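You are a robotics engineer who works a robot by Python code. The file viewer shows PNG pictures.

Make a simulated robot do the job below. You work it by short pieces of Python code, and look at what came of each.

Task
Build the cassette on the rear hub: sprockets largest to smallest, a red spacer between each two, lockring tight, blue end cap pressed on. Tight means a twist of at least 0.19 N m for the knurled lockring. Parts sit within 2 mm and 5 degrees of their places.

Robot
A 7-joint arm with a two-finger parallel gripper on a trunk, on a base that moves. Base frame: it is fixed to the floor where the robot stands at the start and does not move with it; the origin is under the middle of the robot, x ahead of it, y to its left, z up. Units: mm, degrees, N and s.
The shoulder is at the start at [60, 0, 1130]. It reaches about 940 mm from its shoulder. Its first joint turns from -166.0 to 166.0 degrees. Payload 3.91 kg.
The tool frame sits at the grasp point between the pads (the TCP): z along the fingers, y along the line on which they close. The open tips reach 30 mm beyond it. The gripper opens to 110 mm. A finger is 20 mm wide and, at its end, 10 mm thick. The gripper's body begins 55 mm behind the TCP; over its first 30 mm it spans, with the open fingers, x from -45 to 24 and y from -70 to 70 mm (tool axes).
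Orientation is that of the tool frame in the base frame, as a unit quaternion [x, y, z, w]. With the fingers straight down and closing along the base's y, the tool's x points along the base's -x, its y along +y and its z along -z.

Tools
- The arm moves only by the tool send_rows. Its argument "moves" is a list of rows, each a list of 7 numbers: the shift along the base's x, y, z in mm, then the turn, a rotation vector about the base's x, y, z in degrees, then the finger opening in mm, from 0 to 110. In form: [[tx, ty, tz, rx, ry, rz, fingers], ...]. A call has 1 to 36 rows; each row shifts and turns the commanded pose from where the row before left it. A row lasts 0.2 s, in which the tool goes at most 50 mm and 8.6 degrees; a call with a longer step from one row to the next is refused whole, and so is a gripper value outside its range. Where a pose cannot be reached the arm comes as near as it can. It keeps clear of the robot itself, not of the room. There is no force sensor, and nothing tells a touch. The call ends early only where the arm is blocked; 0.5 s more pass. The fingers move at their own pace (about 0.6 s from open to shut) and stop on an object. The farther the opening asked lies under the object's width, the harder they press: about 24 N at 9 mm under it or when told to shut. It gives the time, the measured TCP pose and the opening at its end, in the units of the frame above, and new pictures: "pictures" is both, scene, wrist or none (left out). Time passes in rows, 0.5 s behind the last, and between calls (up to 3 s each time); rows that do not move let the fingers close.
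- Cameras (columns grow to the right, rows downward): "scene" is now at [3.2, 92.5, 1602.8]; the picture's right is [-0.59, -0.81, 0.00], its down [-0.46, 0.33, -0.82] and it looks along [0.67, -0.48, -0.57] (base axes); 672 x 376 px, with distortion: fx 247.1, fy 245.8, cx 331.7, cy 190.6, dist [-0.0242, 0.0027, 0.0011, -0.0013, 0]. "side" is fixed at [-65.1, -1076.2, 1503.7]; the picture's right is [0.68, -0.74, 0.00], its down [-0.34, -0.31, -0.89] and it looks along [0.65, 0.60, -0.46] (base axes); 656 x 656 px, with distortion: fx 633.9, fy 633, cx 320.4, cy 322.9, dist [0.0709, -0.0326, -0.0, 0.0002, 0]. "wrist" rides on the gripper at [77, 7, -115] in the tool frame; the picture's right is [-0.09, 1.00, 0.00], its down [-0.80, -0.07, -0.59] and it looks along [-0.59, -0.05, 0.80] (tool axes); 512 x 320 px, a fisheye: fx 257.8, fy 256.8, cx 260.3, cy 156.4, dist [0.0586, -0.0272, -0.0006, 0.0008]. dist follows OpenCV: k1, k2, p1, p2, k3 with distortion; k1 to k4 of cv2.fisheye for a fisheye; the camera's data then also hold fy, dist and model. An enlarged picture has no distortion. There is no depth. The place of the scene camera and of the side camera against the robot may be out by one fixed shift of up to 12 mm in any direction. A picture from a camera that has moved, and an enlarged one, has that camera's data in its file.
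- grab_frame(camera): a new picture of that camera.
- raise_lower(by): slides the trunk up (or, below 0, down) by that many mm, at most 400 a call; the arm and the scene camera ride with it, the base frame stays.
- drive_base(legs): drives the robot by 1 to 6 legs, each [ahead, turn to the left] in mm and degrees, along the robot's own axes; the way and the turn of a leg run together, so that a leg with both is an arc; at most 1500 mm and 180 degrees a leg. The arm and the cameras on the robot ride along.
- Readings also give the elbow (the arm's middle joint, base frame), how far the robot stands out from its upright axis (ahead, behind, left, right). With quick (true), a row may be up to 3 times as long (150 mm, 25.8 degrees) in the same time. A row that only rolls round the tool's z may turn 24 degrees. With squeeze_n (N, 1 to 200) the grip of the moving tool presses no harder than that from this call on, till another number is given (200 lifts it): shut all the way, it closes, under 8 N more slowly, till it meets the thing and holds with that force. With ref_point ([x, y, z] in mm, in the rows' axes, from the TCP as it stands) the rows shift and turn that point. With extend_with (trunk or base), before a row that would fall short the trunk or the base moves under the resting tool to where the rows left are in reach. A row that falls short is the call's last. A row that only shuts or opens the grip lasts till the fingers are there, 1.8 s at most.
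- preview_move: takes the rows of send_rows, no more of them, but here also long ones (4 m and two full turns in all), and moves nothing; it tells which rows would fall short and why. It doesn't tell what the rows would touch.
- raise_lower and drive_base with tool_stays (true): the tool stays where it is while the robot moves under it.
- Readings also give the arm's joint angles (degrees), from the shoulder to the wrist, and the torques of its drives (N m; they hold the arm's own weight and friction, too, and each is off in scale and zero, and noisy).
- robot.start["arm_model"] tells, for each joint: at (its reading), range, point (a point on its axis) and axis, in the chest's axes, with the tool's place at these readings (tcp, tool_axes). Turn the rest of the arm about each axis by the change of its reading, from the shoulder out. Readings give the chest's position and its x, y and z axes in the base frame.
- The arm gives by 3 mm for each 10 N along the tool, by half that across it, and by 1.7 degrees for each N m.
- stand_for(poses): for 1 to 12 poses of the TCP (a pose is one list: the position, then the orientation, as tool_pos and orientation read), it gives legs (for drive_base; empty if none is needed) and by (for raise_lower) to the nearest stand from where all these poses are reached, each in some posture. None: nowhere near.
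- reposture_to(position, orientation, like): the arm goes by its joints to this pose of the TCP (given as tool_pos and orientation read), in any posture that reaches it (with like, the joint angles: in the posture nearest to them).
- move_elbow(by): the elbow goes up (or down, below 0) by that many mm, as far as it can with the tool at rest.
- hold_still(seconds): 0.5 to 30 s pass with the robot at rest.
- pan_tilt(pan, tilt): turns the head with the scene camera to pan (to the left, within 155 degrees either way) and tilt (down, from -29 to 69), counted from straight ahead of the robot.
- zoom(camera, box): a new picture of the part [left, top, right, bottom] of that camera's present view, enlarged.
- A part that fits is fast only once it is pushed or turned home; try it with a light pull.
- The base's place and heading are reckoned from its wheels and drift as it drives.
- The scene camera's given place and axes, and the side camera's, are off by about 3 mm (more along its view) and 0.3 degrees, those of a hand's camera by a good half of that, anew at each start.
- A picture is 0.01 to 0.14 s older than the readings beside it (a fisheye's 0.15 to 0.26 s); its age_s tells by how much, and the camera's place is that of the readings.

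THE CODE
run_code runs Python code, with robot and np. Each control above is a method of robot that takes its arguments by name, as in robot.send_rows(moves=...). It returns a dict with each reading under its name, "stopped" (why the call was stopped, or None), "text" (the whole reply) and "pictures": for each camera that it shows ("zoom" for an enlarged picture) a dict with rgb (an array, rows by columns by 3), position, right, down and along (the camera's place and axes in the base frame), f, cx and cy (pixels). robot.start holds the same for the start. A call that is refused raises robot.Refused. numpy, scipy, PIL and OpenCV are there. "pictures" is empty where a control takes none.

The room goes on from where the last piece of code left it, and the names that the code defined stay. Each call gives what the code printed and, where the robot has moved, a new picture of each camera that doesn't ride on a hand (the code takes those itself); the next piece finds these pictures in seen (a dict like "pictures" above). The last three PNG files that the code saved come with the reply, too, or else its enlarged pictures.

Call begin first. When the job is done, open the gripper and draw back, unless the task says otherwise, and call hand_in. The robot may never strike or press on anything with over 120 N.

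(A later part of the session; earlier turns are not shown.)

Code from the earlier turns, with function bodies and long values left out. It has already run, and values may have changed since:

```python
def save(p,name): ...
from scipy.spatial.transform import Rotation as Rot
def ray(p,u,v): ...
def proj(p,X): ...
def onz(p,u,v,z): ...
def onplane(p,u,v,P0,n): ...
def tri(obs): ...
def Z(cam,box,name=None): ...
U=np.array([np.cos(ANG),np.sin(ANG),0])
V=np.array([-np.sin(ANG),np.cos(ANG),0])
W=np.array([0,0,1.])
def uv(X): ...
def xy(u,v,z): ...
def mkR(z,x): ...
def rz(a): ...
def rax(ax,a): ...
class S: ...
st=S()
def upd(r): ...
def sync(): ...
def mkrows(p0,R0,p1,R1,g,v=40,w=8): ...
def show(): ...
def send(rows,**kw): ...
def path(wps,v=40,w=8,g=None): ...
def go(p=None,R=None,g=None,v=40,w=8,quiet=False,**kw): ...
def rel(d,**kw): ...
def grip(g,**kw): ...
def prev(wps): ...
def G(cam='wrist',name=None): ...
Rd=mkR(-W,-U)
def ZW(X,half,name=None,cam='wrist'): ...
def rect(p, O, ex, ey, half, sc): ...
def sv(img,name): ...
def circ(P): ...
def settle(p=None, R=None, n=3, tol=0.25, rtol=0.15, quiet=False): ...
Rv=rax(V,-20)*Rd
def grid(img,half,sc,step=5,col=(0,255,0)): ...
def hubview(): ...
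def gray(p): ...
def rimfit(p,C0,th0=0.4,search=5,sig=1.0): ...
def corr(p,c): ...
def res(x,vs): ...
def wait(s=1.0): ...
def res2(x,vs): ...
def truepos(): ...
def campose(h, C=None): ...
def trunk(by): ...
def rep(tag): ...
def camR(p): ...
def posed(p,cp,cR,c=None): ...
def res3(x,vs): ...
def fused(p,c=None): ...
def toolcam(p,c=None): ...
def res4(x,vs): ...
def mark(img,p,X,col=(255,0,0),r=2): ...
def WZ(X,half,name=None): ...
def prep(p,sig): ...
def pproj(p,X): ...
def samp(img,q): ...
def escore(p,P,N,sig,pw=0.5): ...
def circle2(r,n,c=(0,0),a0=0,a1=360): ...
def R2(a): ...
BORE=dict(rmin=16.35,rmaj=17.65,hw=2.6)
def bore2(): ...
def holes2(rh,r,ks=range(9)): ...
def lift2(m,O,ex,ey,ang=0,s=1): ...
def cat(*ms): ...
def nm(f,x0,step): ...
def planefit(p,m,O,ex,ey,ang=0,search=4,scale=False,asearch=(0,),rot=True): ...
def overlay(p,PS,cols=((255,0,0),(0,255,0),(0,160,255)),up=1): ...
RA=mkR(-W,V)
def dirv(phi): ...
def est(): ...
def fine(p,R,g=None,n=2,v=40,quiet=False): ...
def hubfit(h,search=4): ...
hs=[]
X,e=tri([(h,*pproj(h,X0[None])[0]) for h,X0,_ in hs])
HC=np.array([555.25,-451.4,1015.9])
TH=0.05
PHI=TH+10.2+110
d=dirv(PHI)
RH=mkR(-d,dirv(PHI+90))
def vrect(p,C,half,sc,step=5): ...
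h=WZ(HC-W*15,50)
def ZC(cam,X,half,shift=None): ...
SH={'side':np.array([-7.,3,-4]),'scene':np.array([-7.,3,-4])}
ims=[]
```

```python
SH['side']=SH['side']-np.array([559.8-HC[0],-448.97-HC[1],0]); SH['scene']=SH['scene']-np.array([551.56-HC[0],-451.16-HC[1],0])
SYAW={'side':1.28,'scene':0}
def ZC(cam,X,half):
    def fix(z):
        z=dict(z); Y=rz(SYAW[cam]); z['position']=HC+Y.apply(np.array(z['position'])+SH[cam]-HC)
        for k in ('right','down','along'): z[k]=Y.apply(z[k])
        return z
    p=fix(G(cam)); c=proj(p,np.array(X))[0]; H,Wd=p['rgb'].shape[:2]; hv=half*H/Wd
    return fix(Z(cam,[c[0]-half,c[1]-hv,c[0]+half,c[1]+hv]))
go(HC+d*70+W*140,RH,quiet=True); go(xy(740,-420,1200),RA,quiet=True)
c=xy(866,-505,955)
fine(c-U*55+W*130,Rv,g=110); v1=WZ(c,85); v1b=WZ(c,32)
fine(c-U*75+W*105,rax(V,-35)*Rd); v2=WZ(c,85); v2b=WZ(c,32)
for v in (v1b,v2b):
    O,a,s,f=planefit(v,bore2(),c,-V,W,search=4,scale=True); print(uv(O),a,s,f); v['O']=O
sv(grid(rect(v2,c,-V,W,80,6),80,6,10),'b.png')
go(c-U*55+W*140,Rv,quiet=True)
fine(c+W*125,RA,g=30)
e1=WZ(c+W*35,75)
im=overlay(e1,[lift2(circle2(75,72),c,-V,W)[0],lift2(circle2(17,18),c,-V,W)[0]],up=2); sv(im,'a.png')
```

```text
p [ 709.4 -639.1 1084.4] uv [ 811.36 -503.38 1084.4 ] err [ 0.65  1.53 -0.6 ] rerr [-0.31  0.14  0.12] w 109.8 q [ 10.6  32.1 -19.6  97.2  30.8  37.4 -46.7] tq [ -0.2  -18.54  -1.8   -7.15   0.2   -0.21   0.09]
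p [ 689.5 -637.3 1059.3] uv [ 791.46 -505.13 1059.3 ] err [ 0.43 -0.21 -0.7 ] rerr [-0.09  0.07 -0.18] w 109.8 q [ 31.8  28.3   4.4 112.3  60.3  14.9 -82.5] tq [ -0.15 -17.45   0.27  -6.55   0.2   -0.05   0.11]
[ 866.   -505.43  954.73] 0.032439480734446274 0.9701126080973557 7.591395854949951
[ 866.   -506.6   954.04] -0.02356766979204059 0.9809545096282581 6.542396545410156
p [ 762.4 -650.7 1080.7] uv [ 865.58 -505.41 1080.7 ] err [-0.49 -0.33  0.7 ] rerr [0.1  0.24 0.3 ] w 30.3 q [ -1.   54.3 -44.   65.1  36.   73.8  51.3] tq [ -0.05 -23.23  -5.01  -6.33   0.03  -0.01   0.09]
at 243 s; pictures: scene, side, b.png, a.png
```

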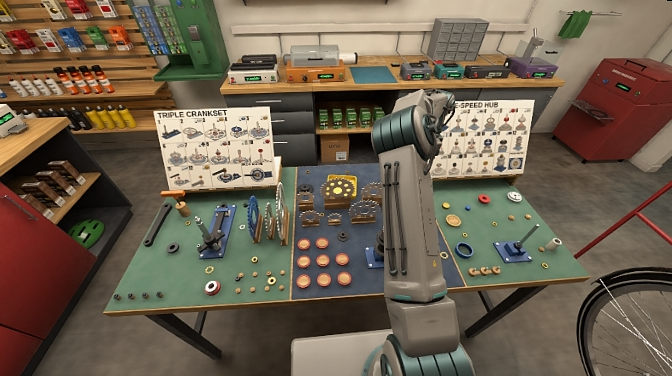

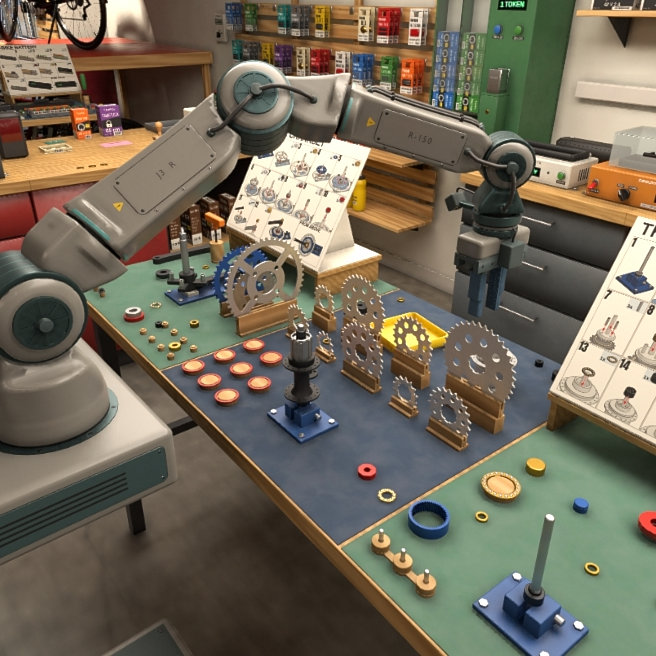

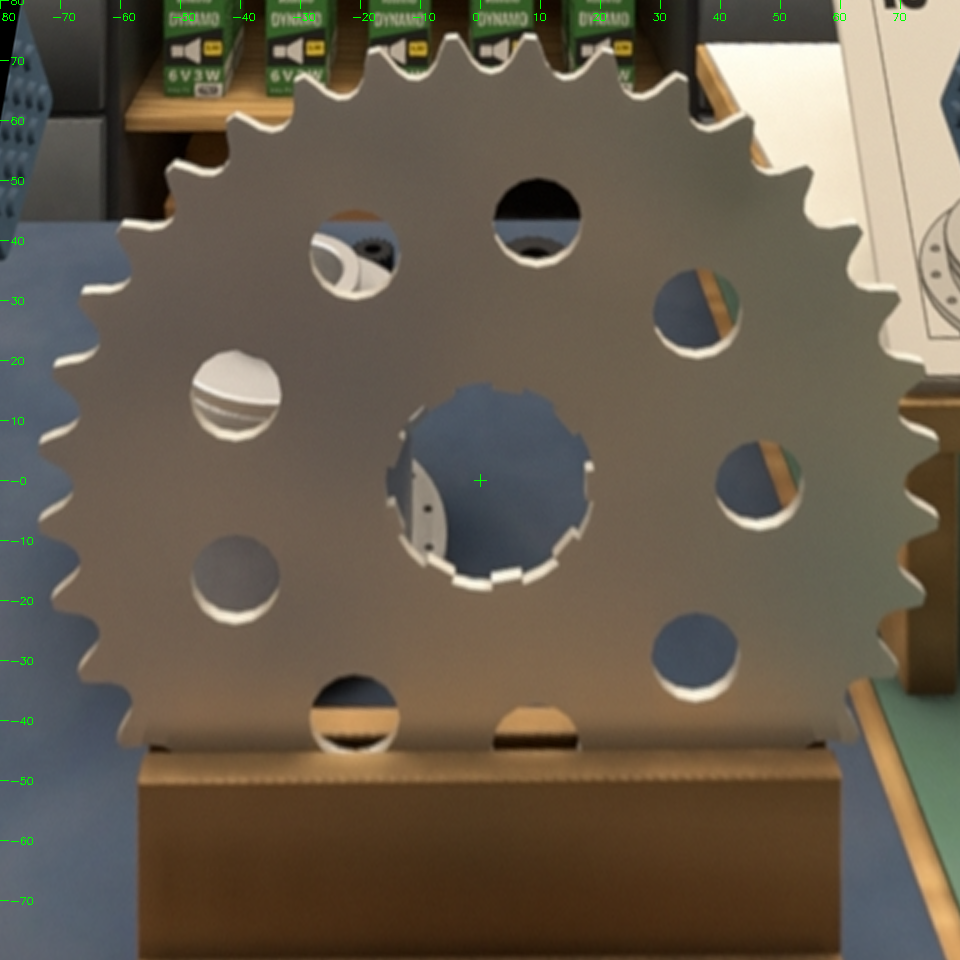

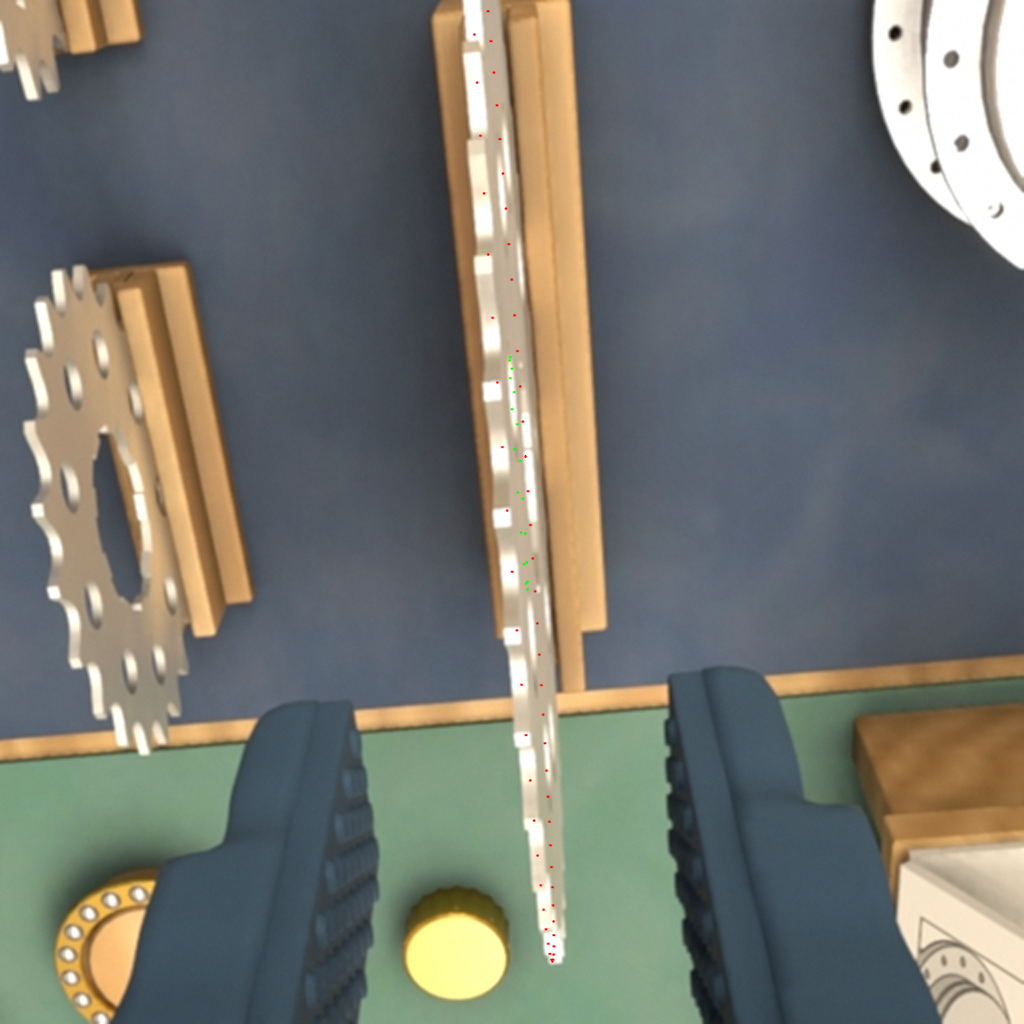

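```python
BORE.update(rmin=16.1,rmaj=17.4,hw=2.55)
c=xy(865.6,-506,955)
go(c+W*90,RA,g=16,v=15,quiet=True)
fine(c+W*70,RA,v=8)
a=toolcam(Z('wrist',[215,70,305,160]))
L=np.array([[x,0,z] for x,z in [(0,-5),(10,-4),(20,-2),(30,1),(40,7),(50,14)]])
sv(overlay(a,[L,np.array([[10,y,z] for y in (-8,8) for z in (0,10,20,30)])],up=2),'a.png')
```

```text
p [ 761.9 -651.2 1024.6] uv [ 865.18 -505.99 1024.6 ] err [-0.41  0.09 -0.4 ] rerr [ 0.13 -0.34 -0.35] w 16.4 q [ -0.8  57.1 -41.9  69.   37.8  67.   50. ] tq [  0.01 -23.13  -5.03  -6.34   0.04   0.05   0.09]
at 248 s; pictures: scene, side, a.png
```

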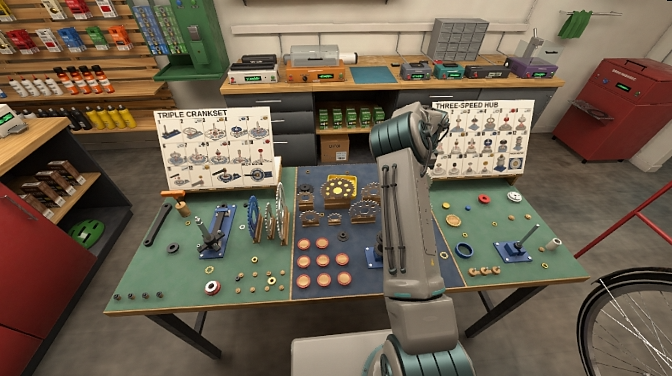

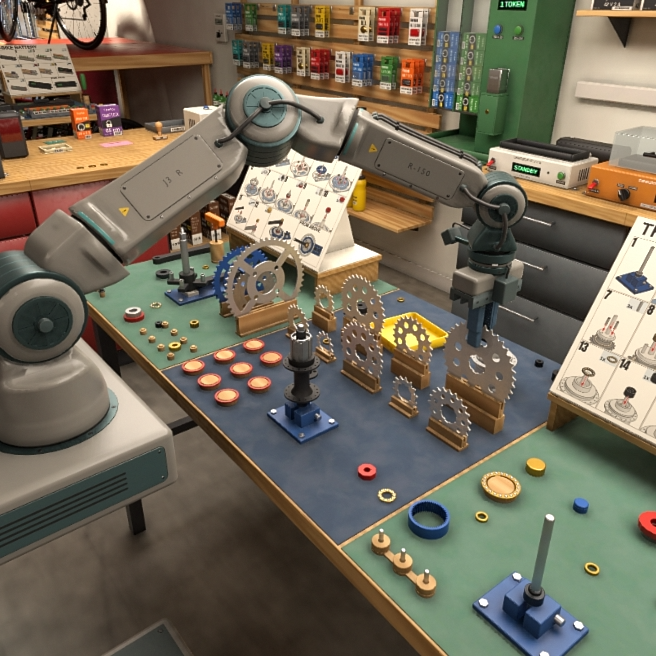

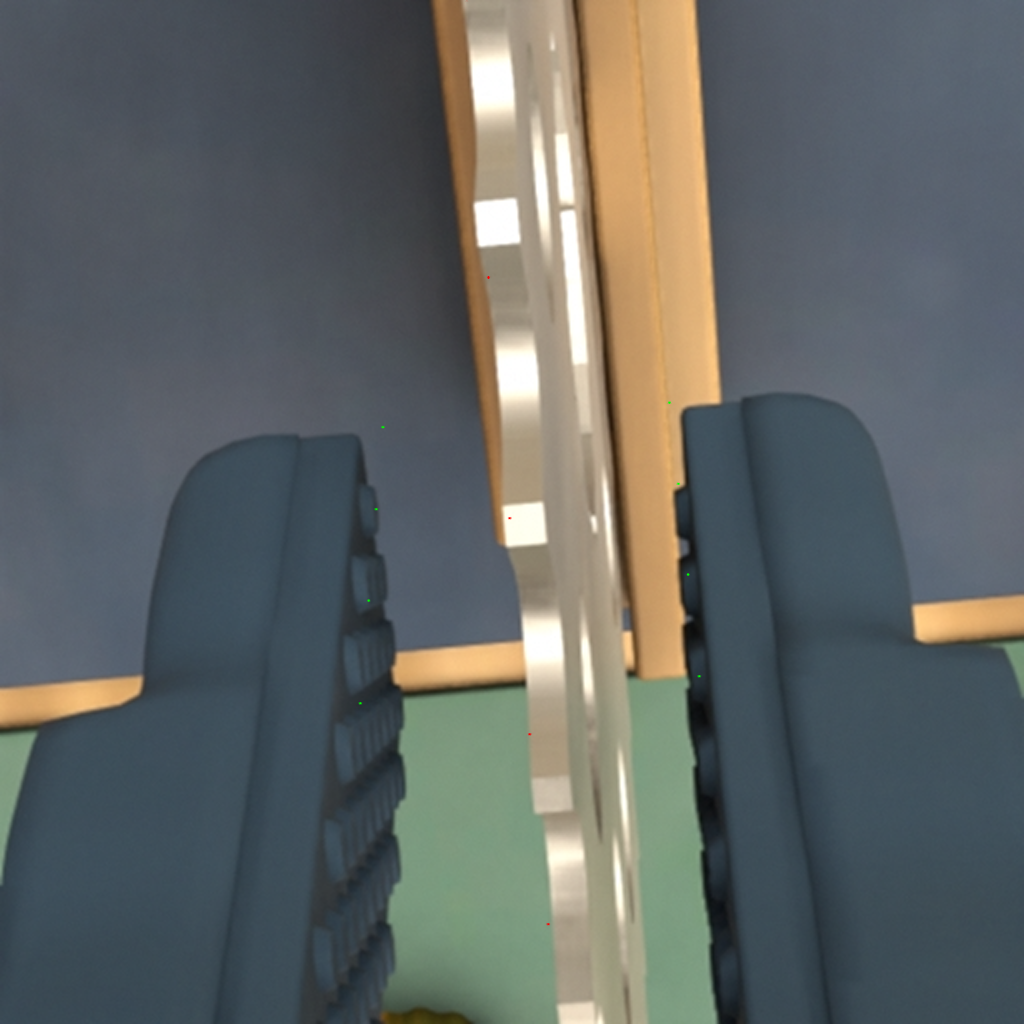

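```python
rel(U*1.1,quiet=True); grip(6); grip(0); wait(0.5); show()
gp,gR=est()
rel(W*6,v=2); rel(W*34,v=6); rel(W*60,v=20); wait(0.5)
a=toolcam(Z('wrist',[180,10,340,170]))
sv(overlay(a,[np.array([[75*np.sin(t),0,70-75*np.cos(t)] for t in np.radians(np.arange(5,180,10))])],up=1.5),'a.png')
```

```text
width 6.6
width 1.4
p [ 763.7 -653.2 1026.1] uv [ 867.3  -507.64 1026.1 ] err [ 0.3  -1.72  1.1 ] rerr [ 0.03 -0.57 -0.03] w 1.4 q [ -0.5  57.2 -41.8  68.6  37.8  66.9  49.9] tq [  0.94 -24.26  -6.11  -6.03  -0.4    0.21   0.22]
p [ 763.4 -653.2 1030.6] uv [ 867.01 -507.69 1030.6 ] err [ 0.   -1.72 -0.4 ] rerr [-0.19 -0.31 -0.19] w 1.4 q [ -0.6  57.  -42.   68.   37.4  67.7  50.3] tq [  0.24 -24.94  -5.59  -6.02  -0.18   0.12   0.16]
p [ 762.2 -652.4 1065.2] uv [ 865.68 -507.12 1065.2 ] err [-1.2  -0.92  0.2 ] rerr [-0.1  -0.23 -0.35] w 1.4 q [ -1.1  55.  -44.2  66.4  36.9  71.8  50.9] tq [  0.   -23.98  -5.45  -6.99   0.01  -0.02   0.09]
p [ 763.  -652.3 1124.8] uv [ 866.45 -506.88 1124.8 ] err [-0.4  -0.82 -0.2 ] rerr [-0.1  -0.23 -0.35] w 1.4 q [ -0.5  51.8 -45.1  61.5  34.5  78.6  53.1] tq [ -0.13 -23.8   -5.03  -6.98   0.07   0.02   0.13]
at 255 s; pictures: scene, side, a.png
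```

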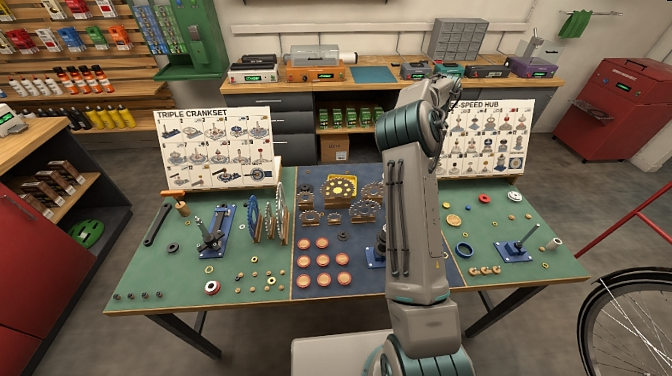

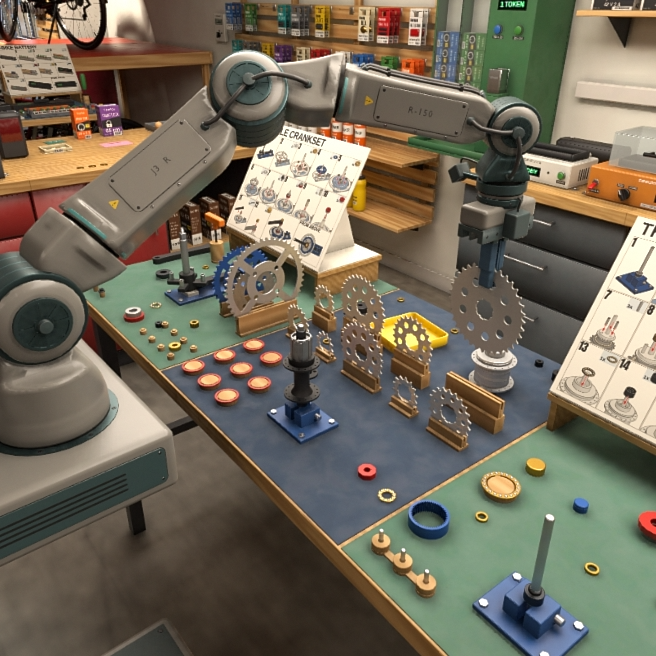

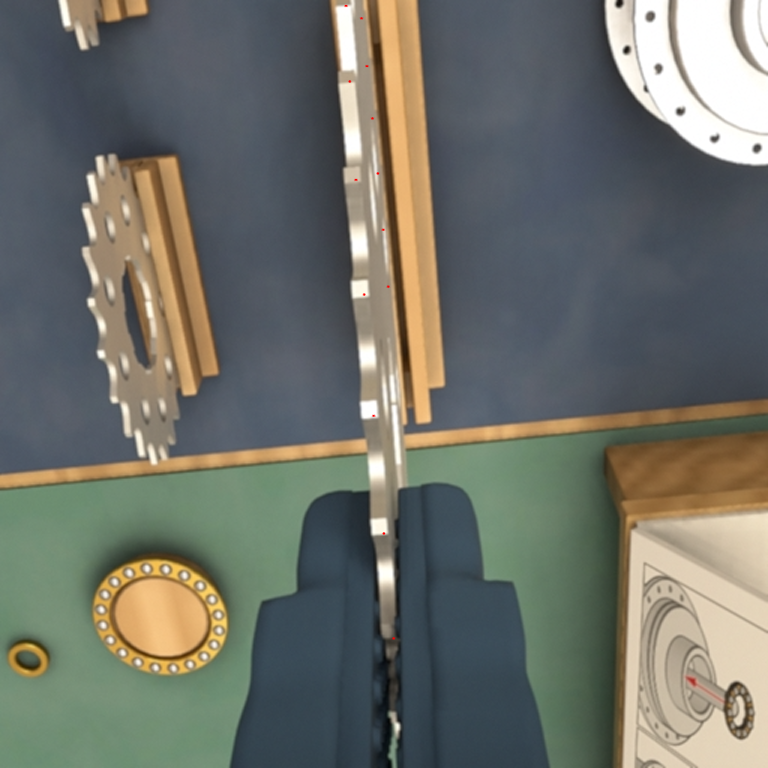

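```python
go(xy(830,-490,1190),RA,v=25,quiet=True)
go(xy(740,-420,1215),RA,v=25,quiet=True)
go(HC+d*70+W*140,RH,w=6)
fine(HC+d*70+W*28,RH,v=20)
def sprmodel(rh=None,r=7.4,skip=()):
    m=bore2()
    return cat(m,holes2(rh,r,[k for k in range(9) if k not in skip])) if rh else m
EX=np.array([1.,0,0]); EY=np.array([0,1.,0])
ep,eR=est(); zt=(ep+eR.apply([0,-0.9,70]))
print(zt)
ims=[]
for cam,half in (('side',55),('scene',45)):
    z=ZC(cam,zt,half); m=sprmodel(45)
    O,a,s,f=planefit(z,m,zt,EX,EY,ang=TH+20,search=3); print(cam,O-HC,a-20-TH,f)
    ims.append(overlay(z,[lift2(m,O,EX,EY,a)[0]]))
sv(ims[0],'a.png'); sv(ims[1],'b.png')
h=WZ(HC+W*10,60); sv(vrect(h,HC+W*10,40,10),'c.png')
```

```text
p [ 531.3 -387.6 1156.1] uv [ 591.54 -287.39 1156.1 ] err [ 0.05 -1.96  0.2 ] rerr [ 0.52 -0.15 -0.09] w 1.4 q [-93.9  44.8 -65.4 144.4 -69.4  53.9  67.5] tq [  0.2  -10.35  -5.3   -1.8   -0.45   1.38   0.1 ]
p [ 532.7 -385.3 1044.7] uv [ 592.51 -284.88 1044.7 ] err [1.45 0.34 0.8 ] rerr [-0.2  -0.28 -0.1 ] w 1.4 q [-84.4  63.5 -48.8 140.6 -62.9  46.9  81.4] tq [ -0.17 -14.27  -6.5    1.47  -0.2    1.58   0.09]
[ 556.27 -451.25 1045.57]
side [ 1.26 -0.58 29.67] 0.9247921791612874 12.010098457336426
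scene [ 1.4  -0.72 29.67] -0.11374462136000503 12.501215934753418
at 268 s; pictures: scene, side, a.png, b.png, c.png
```

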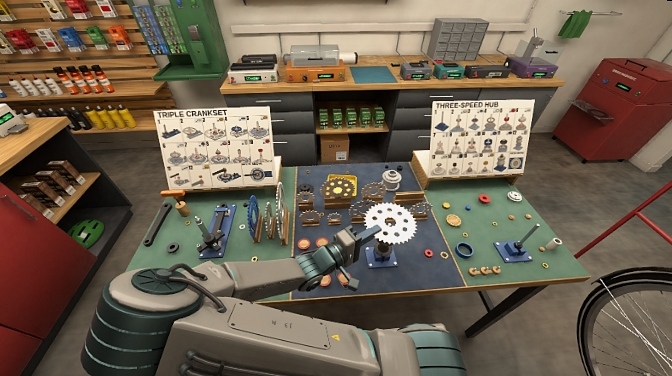

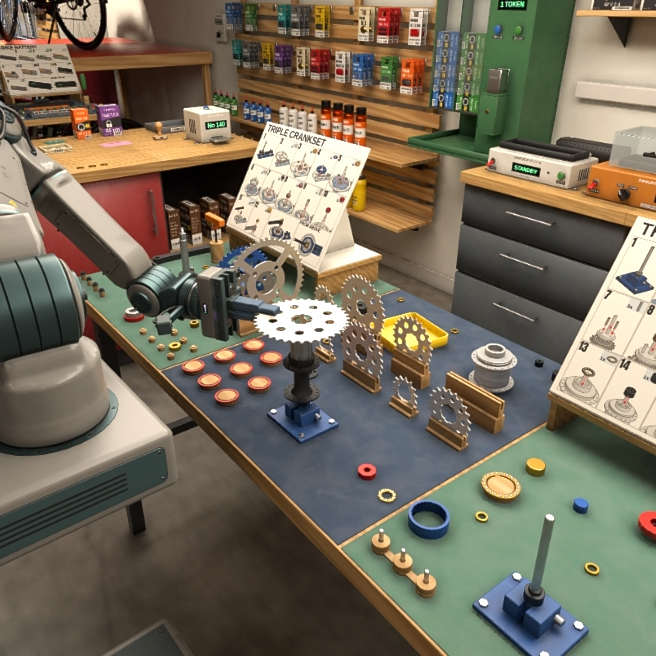

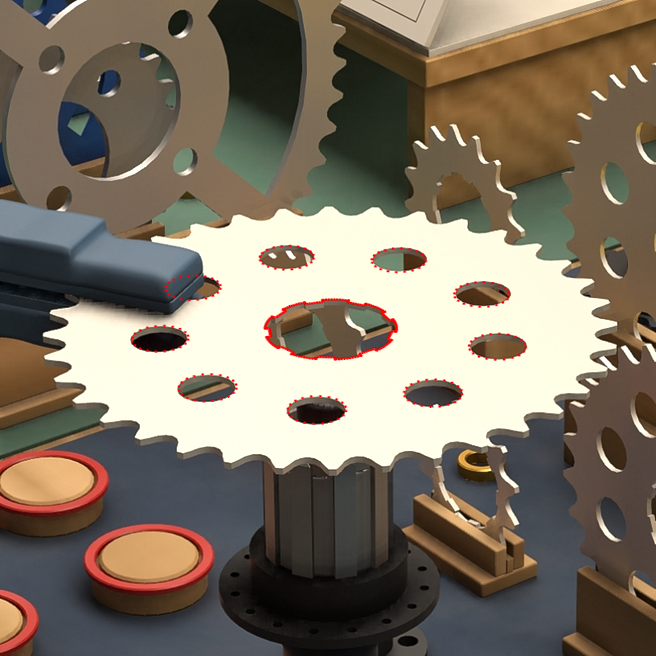

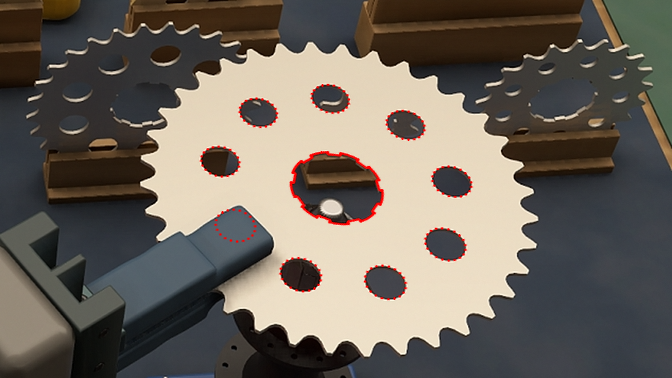

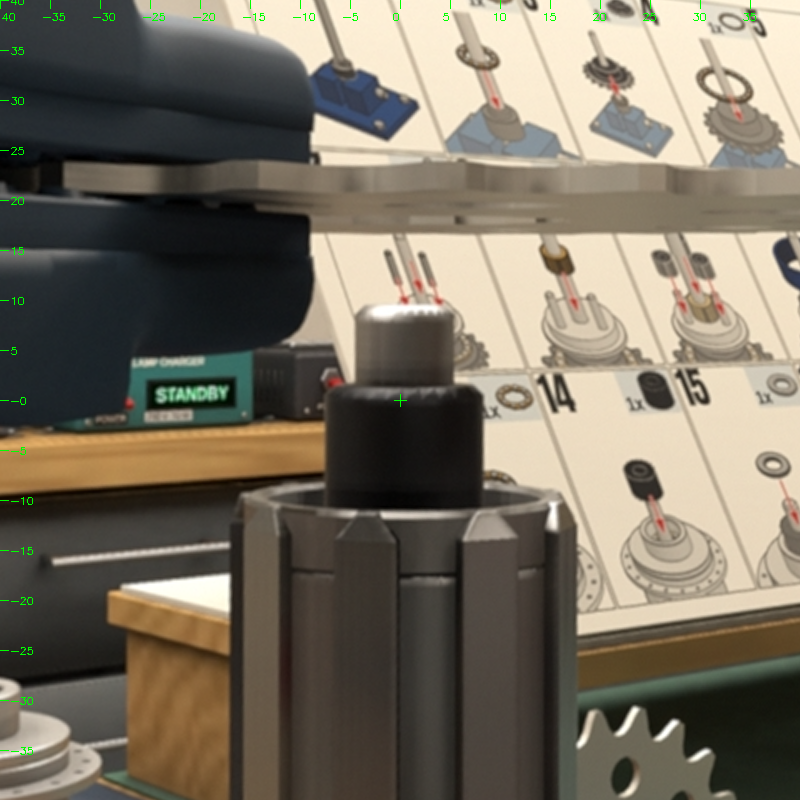

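```python
def meas2(m,zguess,half=(55,45),search=2,save_=True,ang=None):
    zt=np.array([HC[0],HC[1],zguess]); ob=[]; ims=[]; an=[]
    for cam,hf in zip(('side','scene'),half):
        z=ZC(cam,zt,hf); O,a,s,f=planefit(z,m,zt,EX,EY,ang=TH+20 if ang is None else ang,search=search); print(' ',cam,O-HC,round(a-20-TH,2),round(f,1))
        ob.append((z,*pproj(z,O[None])[0])); ims.append(overlay(z,[lift2(m,O,EX,EY,a)[0]])); an.append(a-20-TH)
    X,e=tri(ob); print('  tri',X-HC,e)
    if save_: sv(ims[0],'a.png'); sv(ims[1],'b.png')
    return X-HC,an
rel([-1.3,0.65,-25.5],v=6); wait(0.7)
X,an=meas2(sprmodel(45),HC[2]+4.2,half=(48,35))
sv(ZC('side',HC,22)['rgb'],'c.png')
```

```text
p [ 530.6 -385.8 1019.8] uv [ 590.53 -285.74 1019.8 ] err [ 0.65 -0.81  1.4 ] rerr [-0.04 -0.25 -0.1 ] w 1.4 q [-83.2  67.4 -45.7 139.2 -61.3  46.   83.9] tq [  0.49 -14.01  -6.6    2.12  -0.2    1.51   0.13]
  side [-1.53 -2.25  4.2 ] 0.93 11.2
  scene [-1.02 -1.31  4.2 ] -0.13 11.7
  tri [-0.67 -1.56  3.59] [0.06, 0.06]
at 270 s; pictures: scene, side, a.png, b.png, c.png
```

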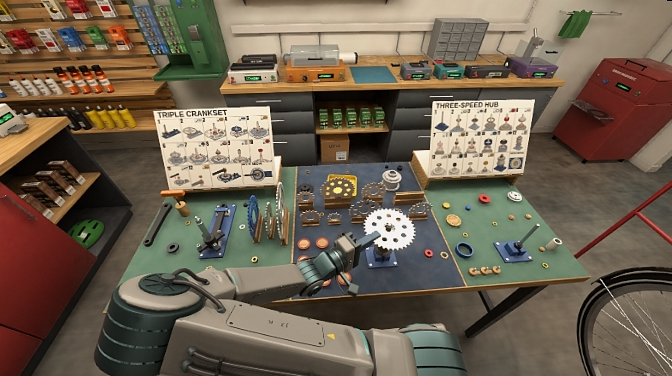

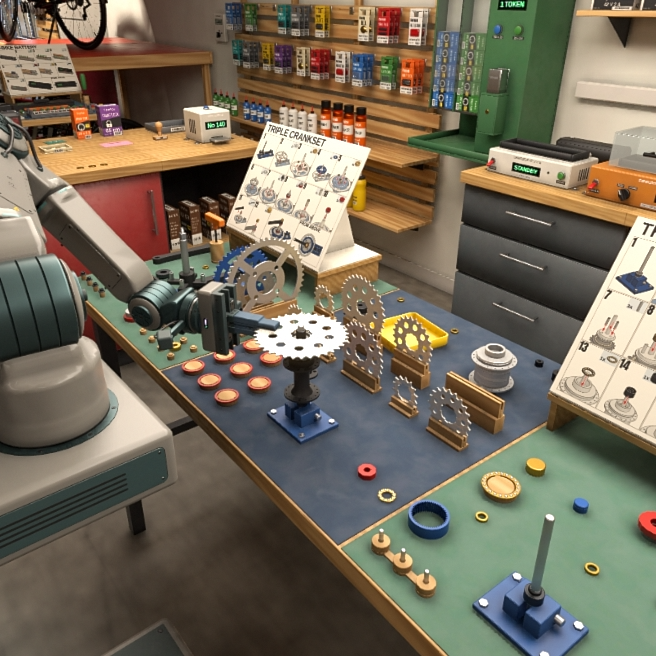

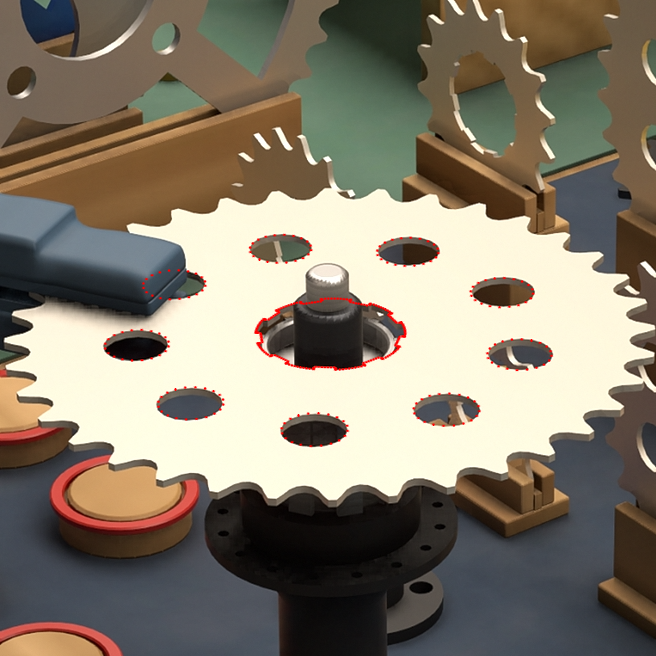

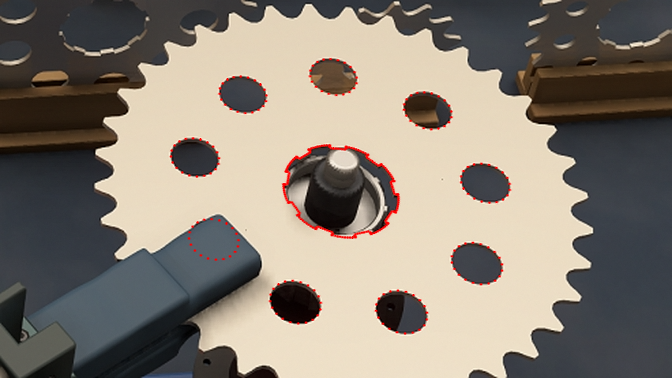

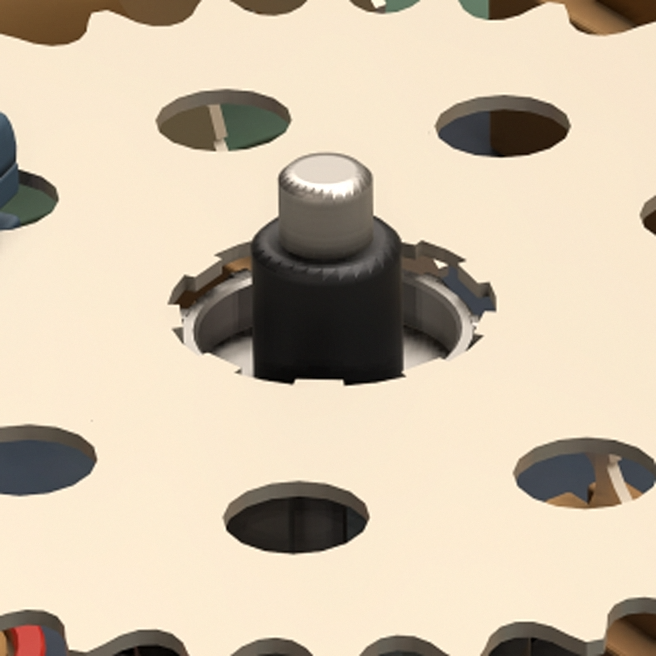

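```python
rel([0.65,1.5,0],quiet=True); wait(0.7)
X,an=meas2(sprmodel(45),HC[2]+3.6,half=(48,35))
rel([-X[0],-X[1],-1.2],quiet=True); wait(0.7)
X,an=meas2(sprmodel(45),HC[2]+2.4,half=(48,35))
if np.hypot(*X[:2])<0.8:
    rel([-X[0]*.7,-X[1]*.7,-3],v=0.7); wait(0.7)
    X,an=meas2(sprmodel(45),HC[2]-0.5,half=(48,35))
sv(ZC('side',HC,22)['rgb'],'c.png')
```

```text
side [0.43 1.51 3.6 ] 0.94 11.5
  scene [0.44 0.5  3.6 ] -0.11 11.5
  tri [-0.    0.79  4.08] [0.14, 0.14]
  side [0.05 1.1  2.4 ] 0.91 11.2
  scene [0.25 0.92 2.4 ] -0.11 11.4
  tri [0.16 0.98 2.42] [0.1, 0.1]
at 272 s; pictures: scene, side, a.png, b.png, c.png
```

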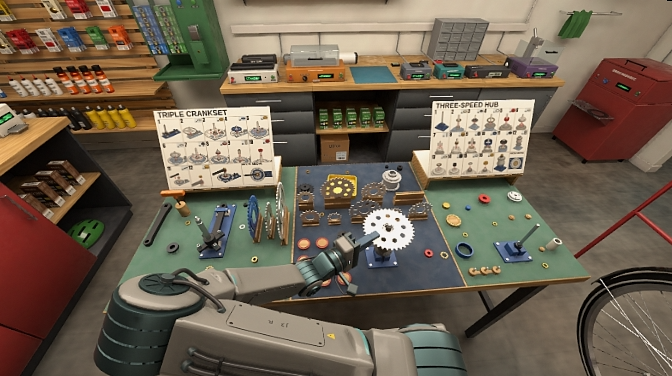

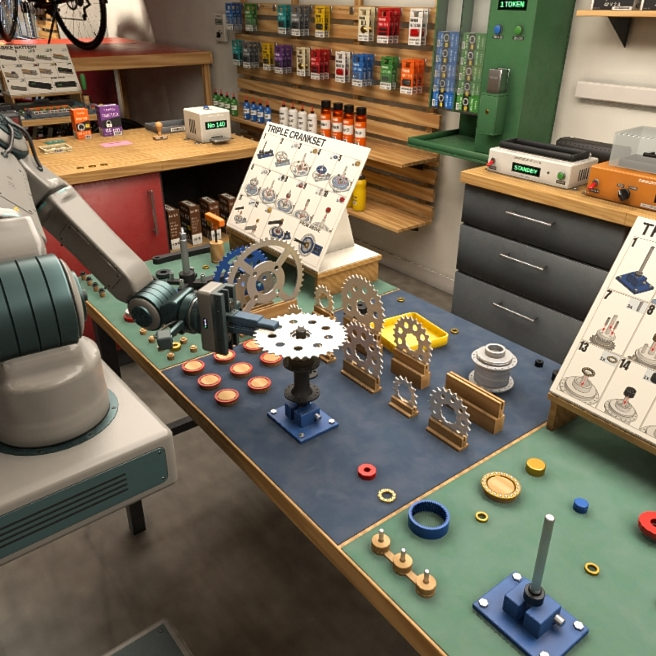

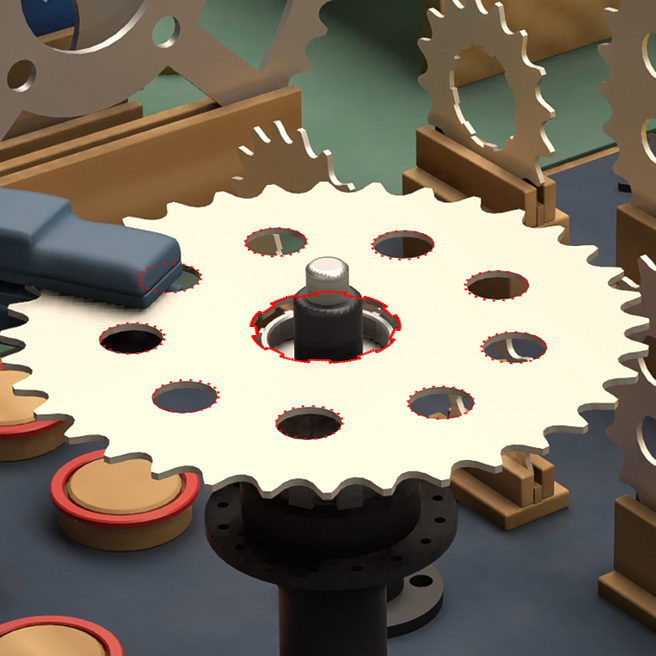

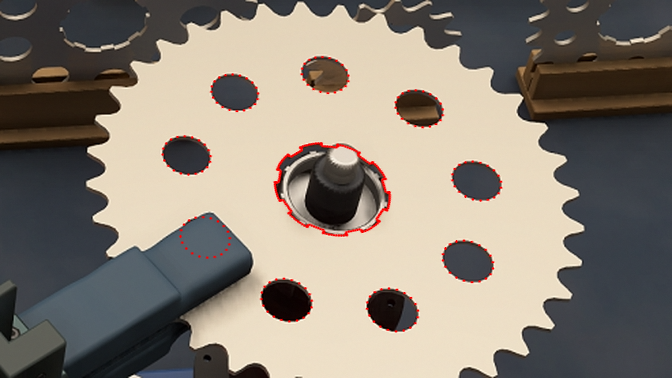

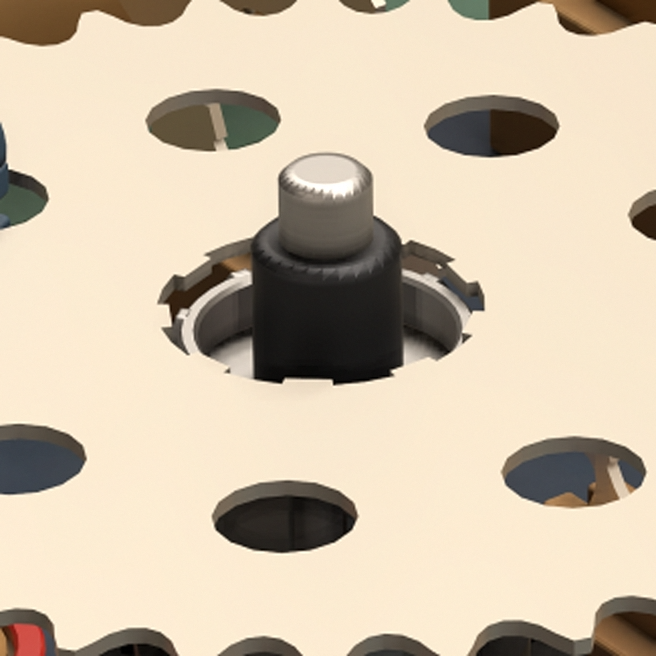

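```python
for i in range(3):
    rel([-X[0]*.8,-X[1]*.8,0],quiet=True); wait(0.7)
    X,an=meas2(sprmodel(45),HC[2]+2.4,half=(48,35))
    if np.hypot(*X[:2])<0.5: break
if np.hypot(*X[:2])<0.6:
    rel([0,0,-3],v=0.7); wait(0.7)
    X,an=meas2(sprmodel(45),HC[2]-0.5,half=(48,35))
sv(ZC('side',HC,22)['rgb'],'c.png')
```

```text
side [0.56 0.94 2.4 ] 0.92 11.1
  scene [ 0.49 -0.04  2.4 ] -0.1 11.2
  tri [0.1  0.22 2.87] [0.1, 0.1]
p [ 532.  -386.  1016.1] uv [ 591.95 -285.69 1016.1 ] err [ 1.52 -0.93  1.9 ] rerr [-0.66 -0.45 -0.18] w 1.4 q [-82.9  68.4 -45.4 138.6 -61.1  46.3  84.1] tq [  0.33 -14.38  -3.88   0.92   0.2   -0.04   0.08]
  side [ 4.58  2.79 -0.5 ] 1.5 9.2
  scene [ 2.82 -2.28 -0.5 ] 0.16 10.6
  tri [ 1.04 -1.01  2.26] [0.02, 0.02]
at 275 s; pictures: scene, side, a.png, b.png, c.png
```

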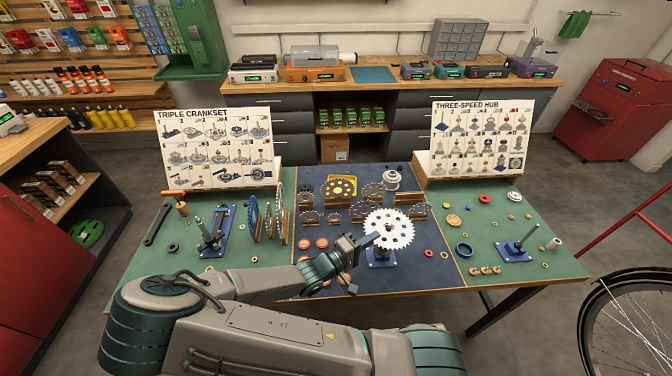

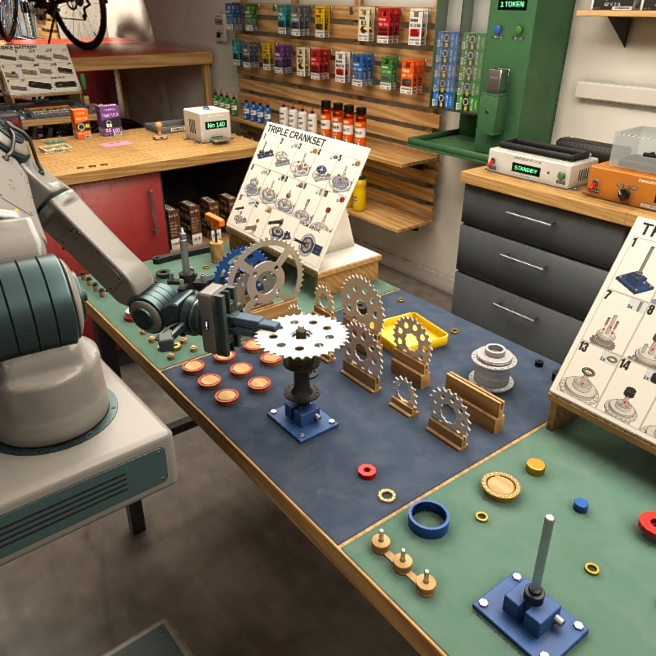

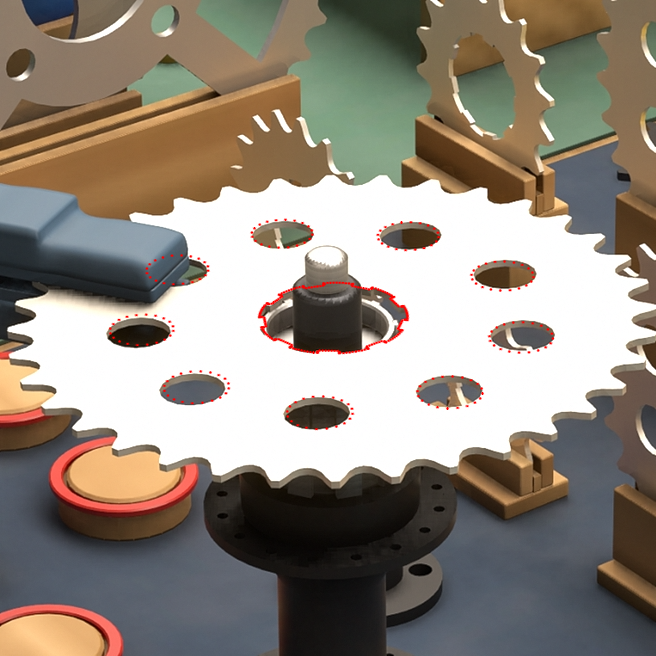

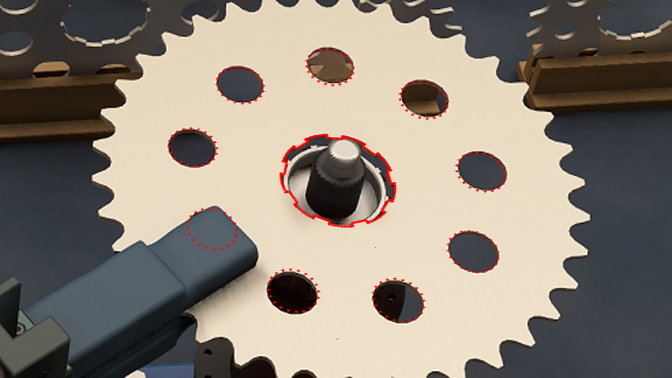

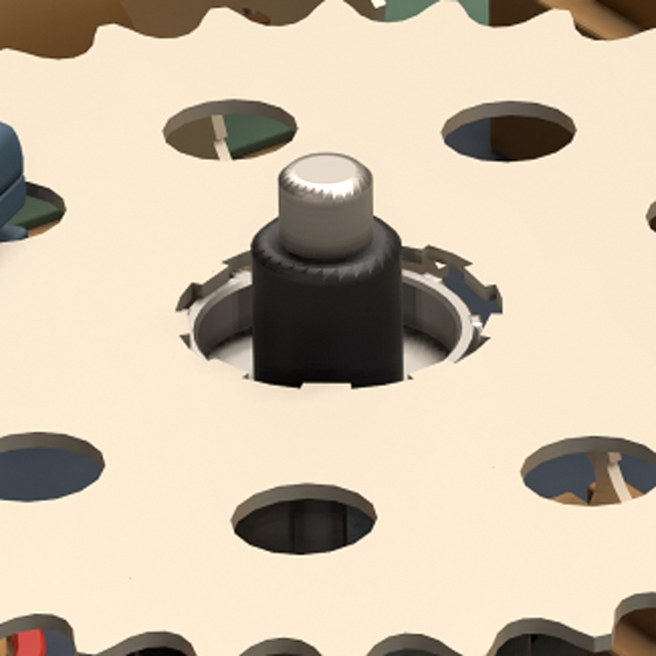

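```python
rel([-0.9,1.2,0],v=0.5); wait(0.7)
X,an=meas2(sprmodel(45),HC[2]+0.5,half=(48,35),search=3)
sv(ZC('side',HC,22)['rgb'],'c.png')
```

```text
p [ 530.8 -384.3 1015.1] uv [ 590.46 -284.23 1015.1 ] err [ 1.22 -0.43  0.9 ] rerr [-0.24 -0.04 -0.18] w 1.4 q [-83.   67.8 -45.2 138.7 -60.9  46.1  83.8] tq [  0.15 -14.88  -6.28   1.88  -0.09   1.52   0.02]
  side [-1.15 -0.64  0.5 ] 0.84 11.0
  scene [-0.43  0.49  0.5 ] -0.09 11.4
  tri [-0.03  0.25 -0.24] [0.12, 0.12]
at 277 s; pictures: scene, side, a.png, b.png, c.png
```

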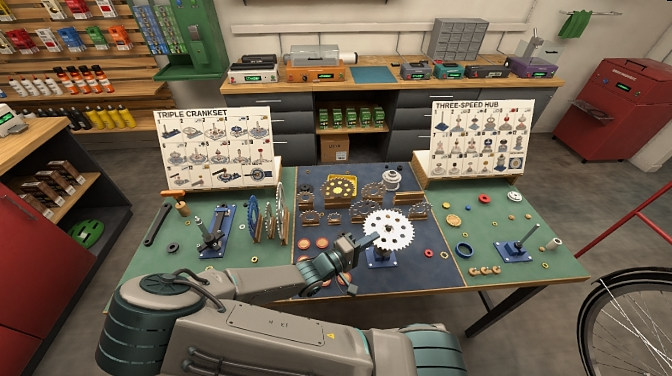

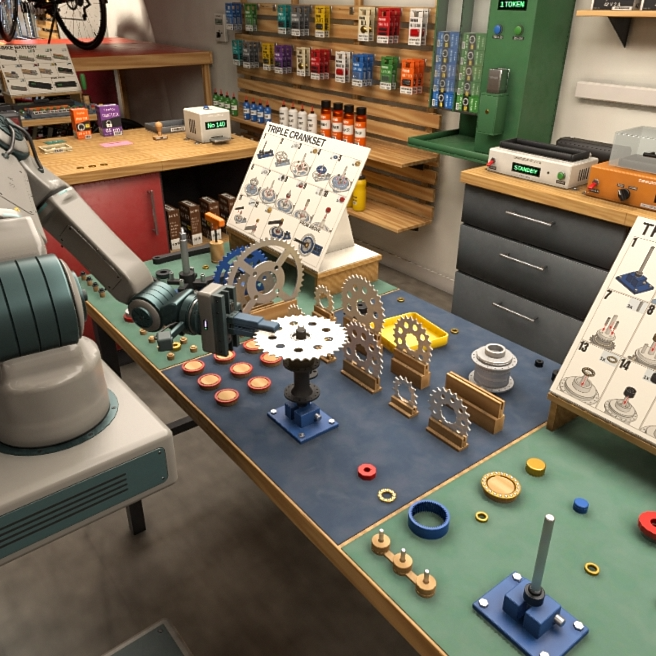

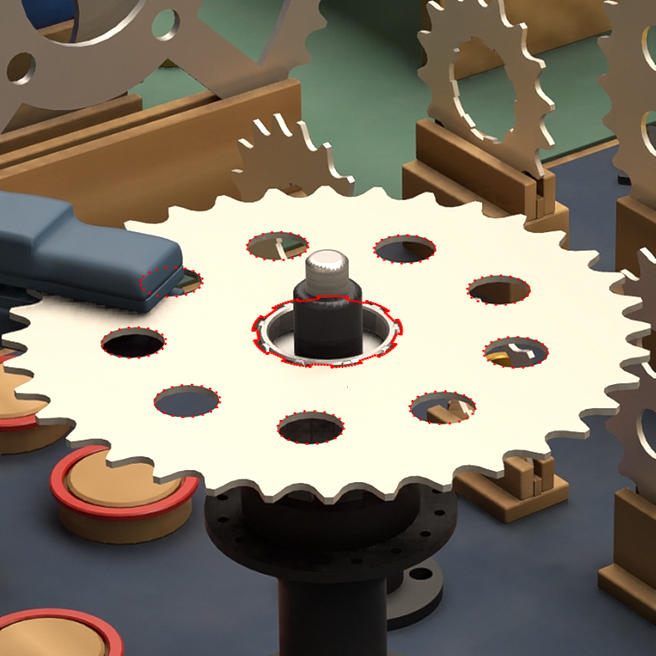

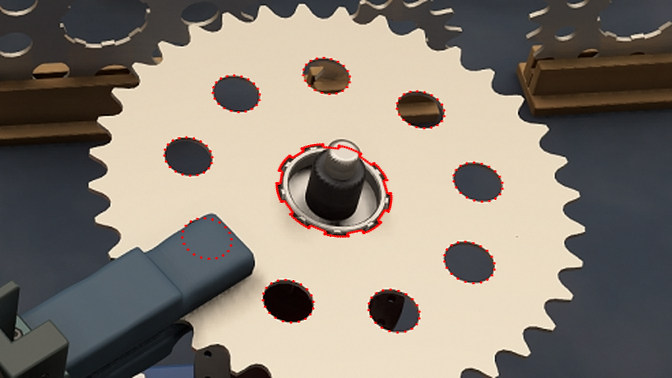

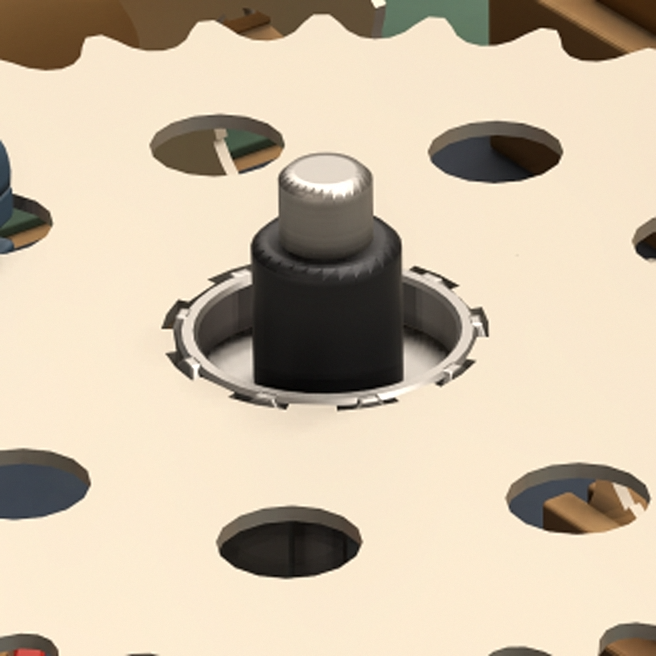

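```python
def lower(total,step=3,lim=1.0,j=5,ref=None):
    ref=st.tq[j] if ref is None else ref; done=0
    while done<total-1e-6:
        s=min(step,total-done); rel([0,0,-s],v=1.0,quiet=True); done+=s
        print('  down',round(done,1),'err',st.p-st.cp,'tq',st.tq)
        if abs(st.tq[j]-ref)>lim: print('  contact'); break
    return done
dn=lower(33,3,ref=1.5)
wait(0.5); X,an=meas2(sprmodel(45),HC[2]-0.3-dn,half=(48,35),search=3)
```

```text
down 3 err [ 2.22 -1.03 -0.3 ] tq [  0.11 -14.87  -6.36   1.89  -0.14   1.56   0.11]
  down 6 err [ 2.62 -0.53  1.  ] tq [  0.06 -14.49  -6.41   1.81  -0.15   1.61   0.09]
  down 9 err [ 1.82 -0.23  0.1 ] tq [  0.03 -14.61  -6.42   1.64  -0.16   1.64   0.07]
  down 12 err [ 0.52 -0.73  1.3 ] tq [  0.16 -15.28  -6.2    1.96  -0.02   1.66   0.04]
  down 15 err [ 2.22 -0.63  2.1 ] tq [ -0.15 -14.92  -6.35   1.79  -0.13   1.59   0.12]
  down 18 err [ 1.82 -1.73  1.  ] tq [ -0.59 -14.91  -5.8    2.79   0.14   1.44   0.08]
  down 21 err [ 1.72 -0.83  1.4 ] tq [ -0.04 -15.45  -5.82   2.39   0.3    1.53   0.03]
  down 24 err [0.62 0.87 2.6 ] tq [ -0.97 -15.2   -6.36   2.47  -0.05   1.41   0.11]
  down 27 err [ 1.32 -0.73  0.8 ] tq [ -0.19 -15.04  -5.62   2.36   0.25   1.42   0.1 ]
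  down 30 err [ 2.82 -0.53  0.9 ] tq [ -0.16 -14.79  -6.44   2.48  -0.12   1.55   0.12]
  down 33 err [ 1.92 -0.63 -0.2 ] tq [ -0.8  -15.03  -6.9    2.56  -0.27   1.48   0.11]
  side [ -0.75  -0.63 -33.3 ] 0.79 8.1
  scene [ -0.14   0.12 -33.3 ] -0.12 9.0
  tri [  0.08  -0.02 -33.88] [0.11, 0.11]
at 287 s; pictures: scene, side, a.png, b.png
```

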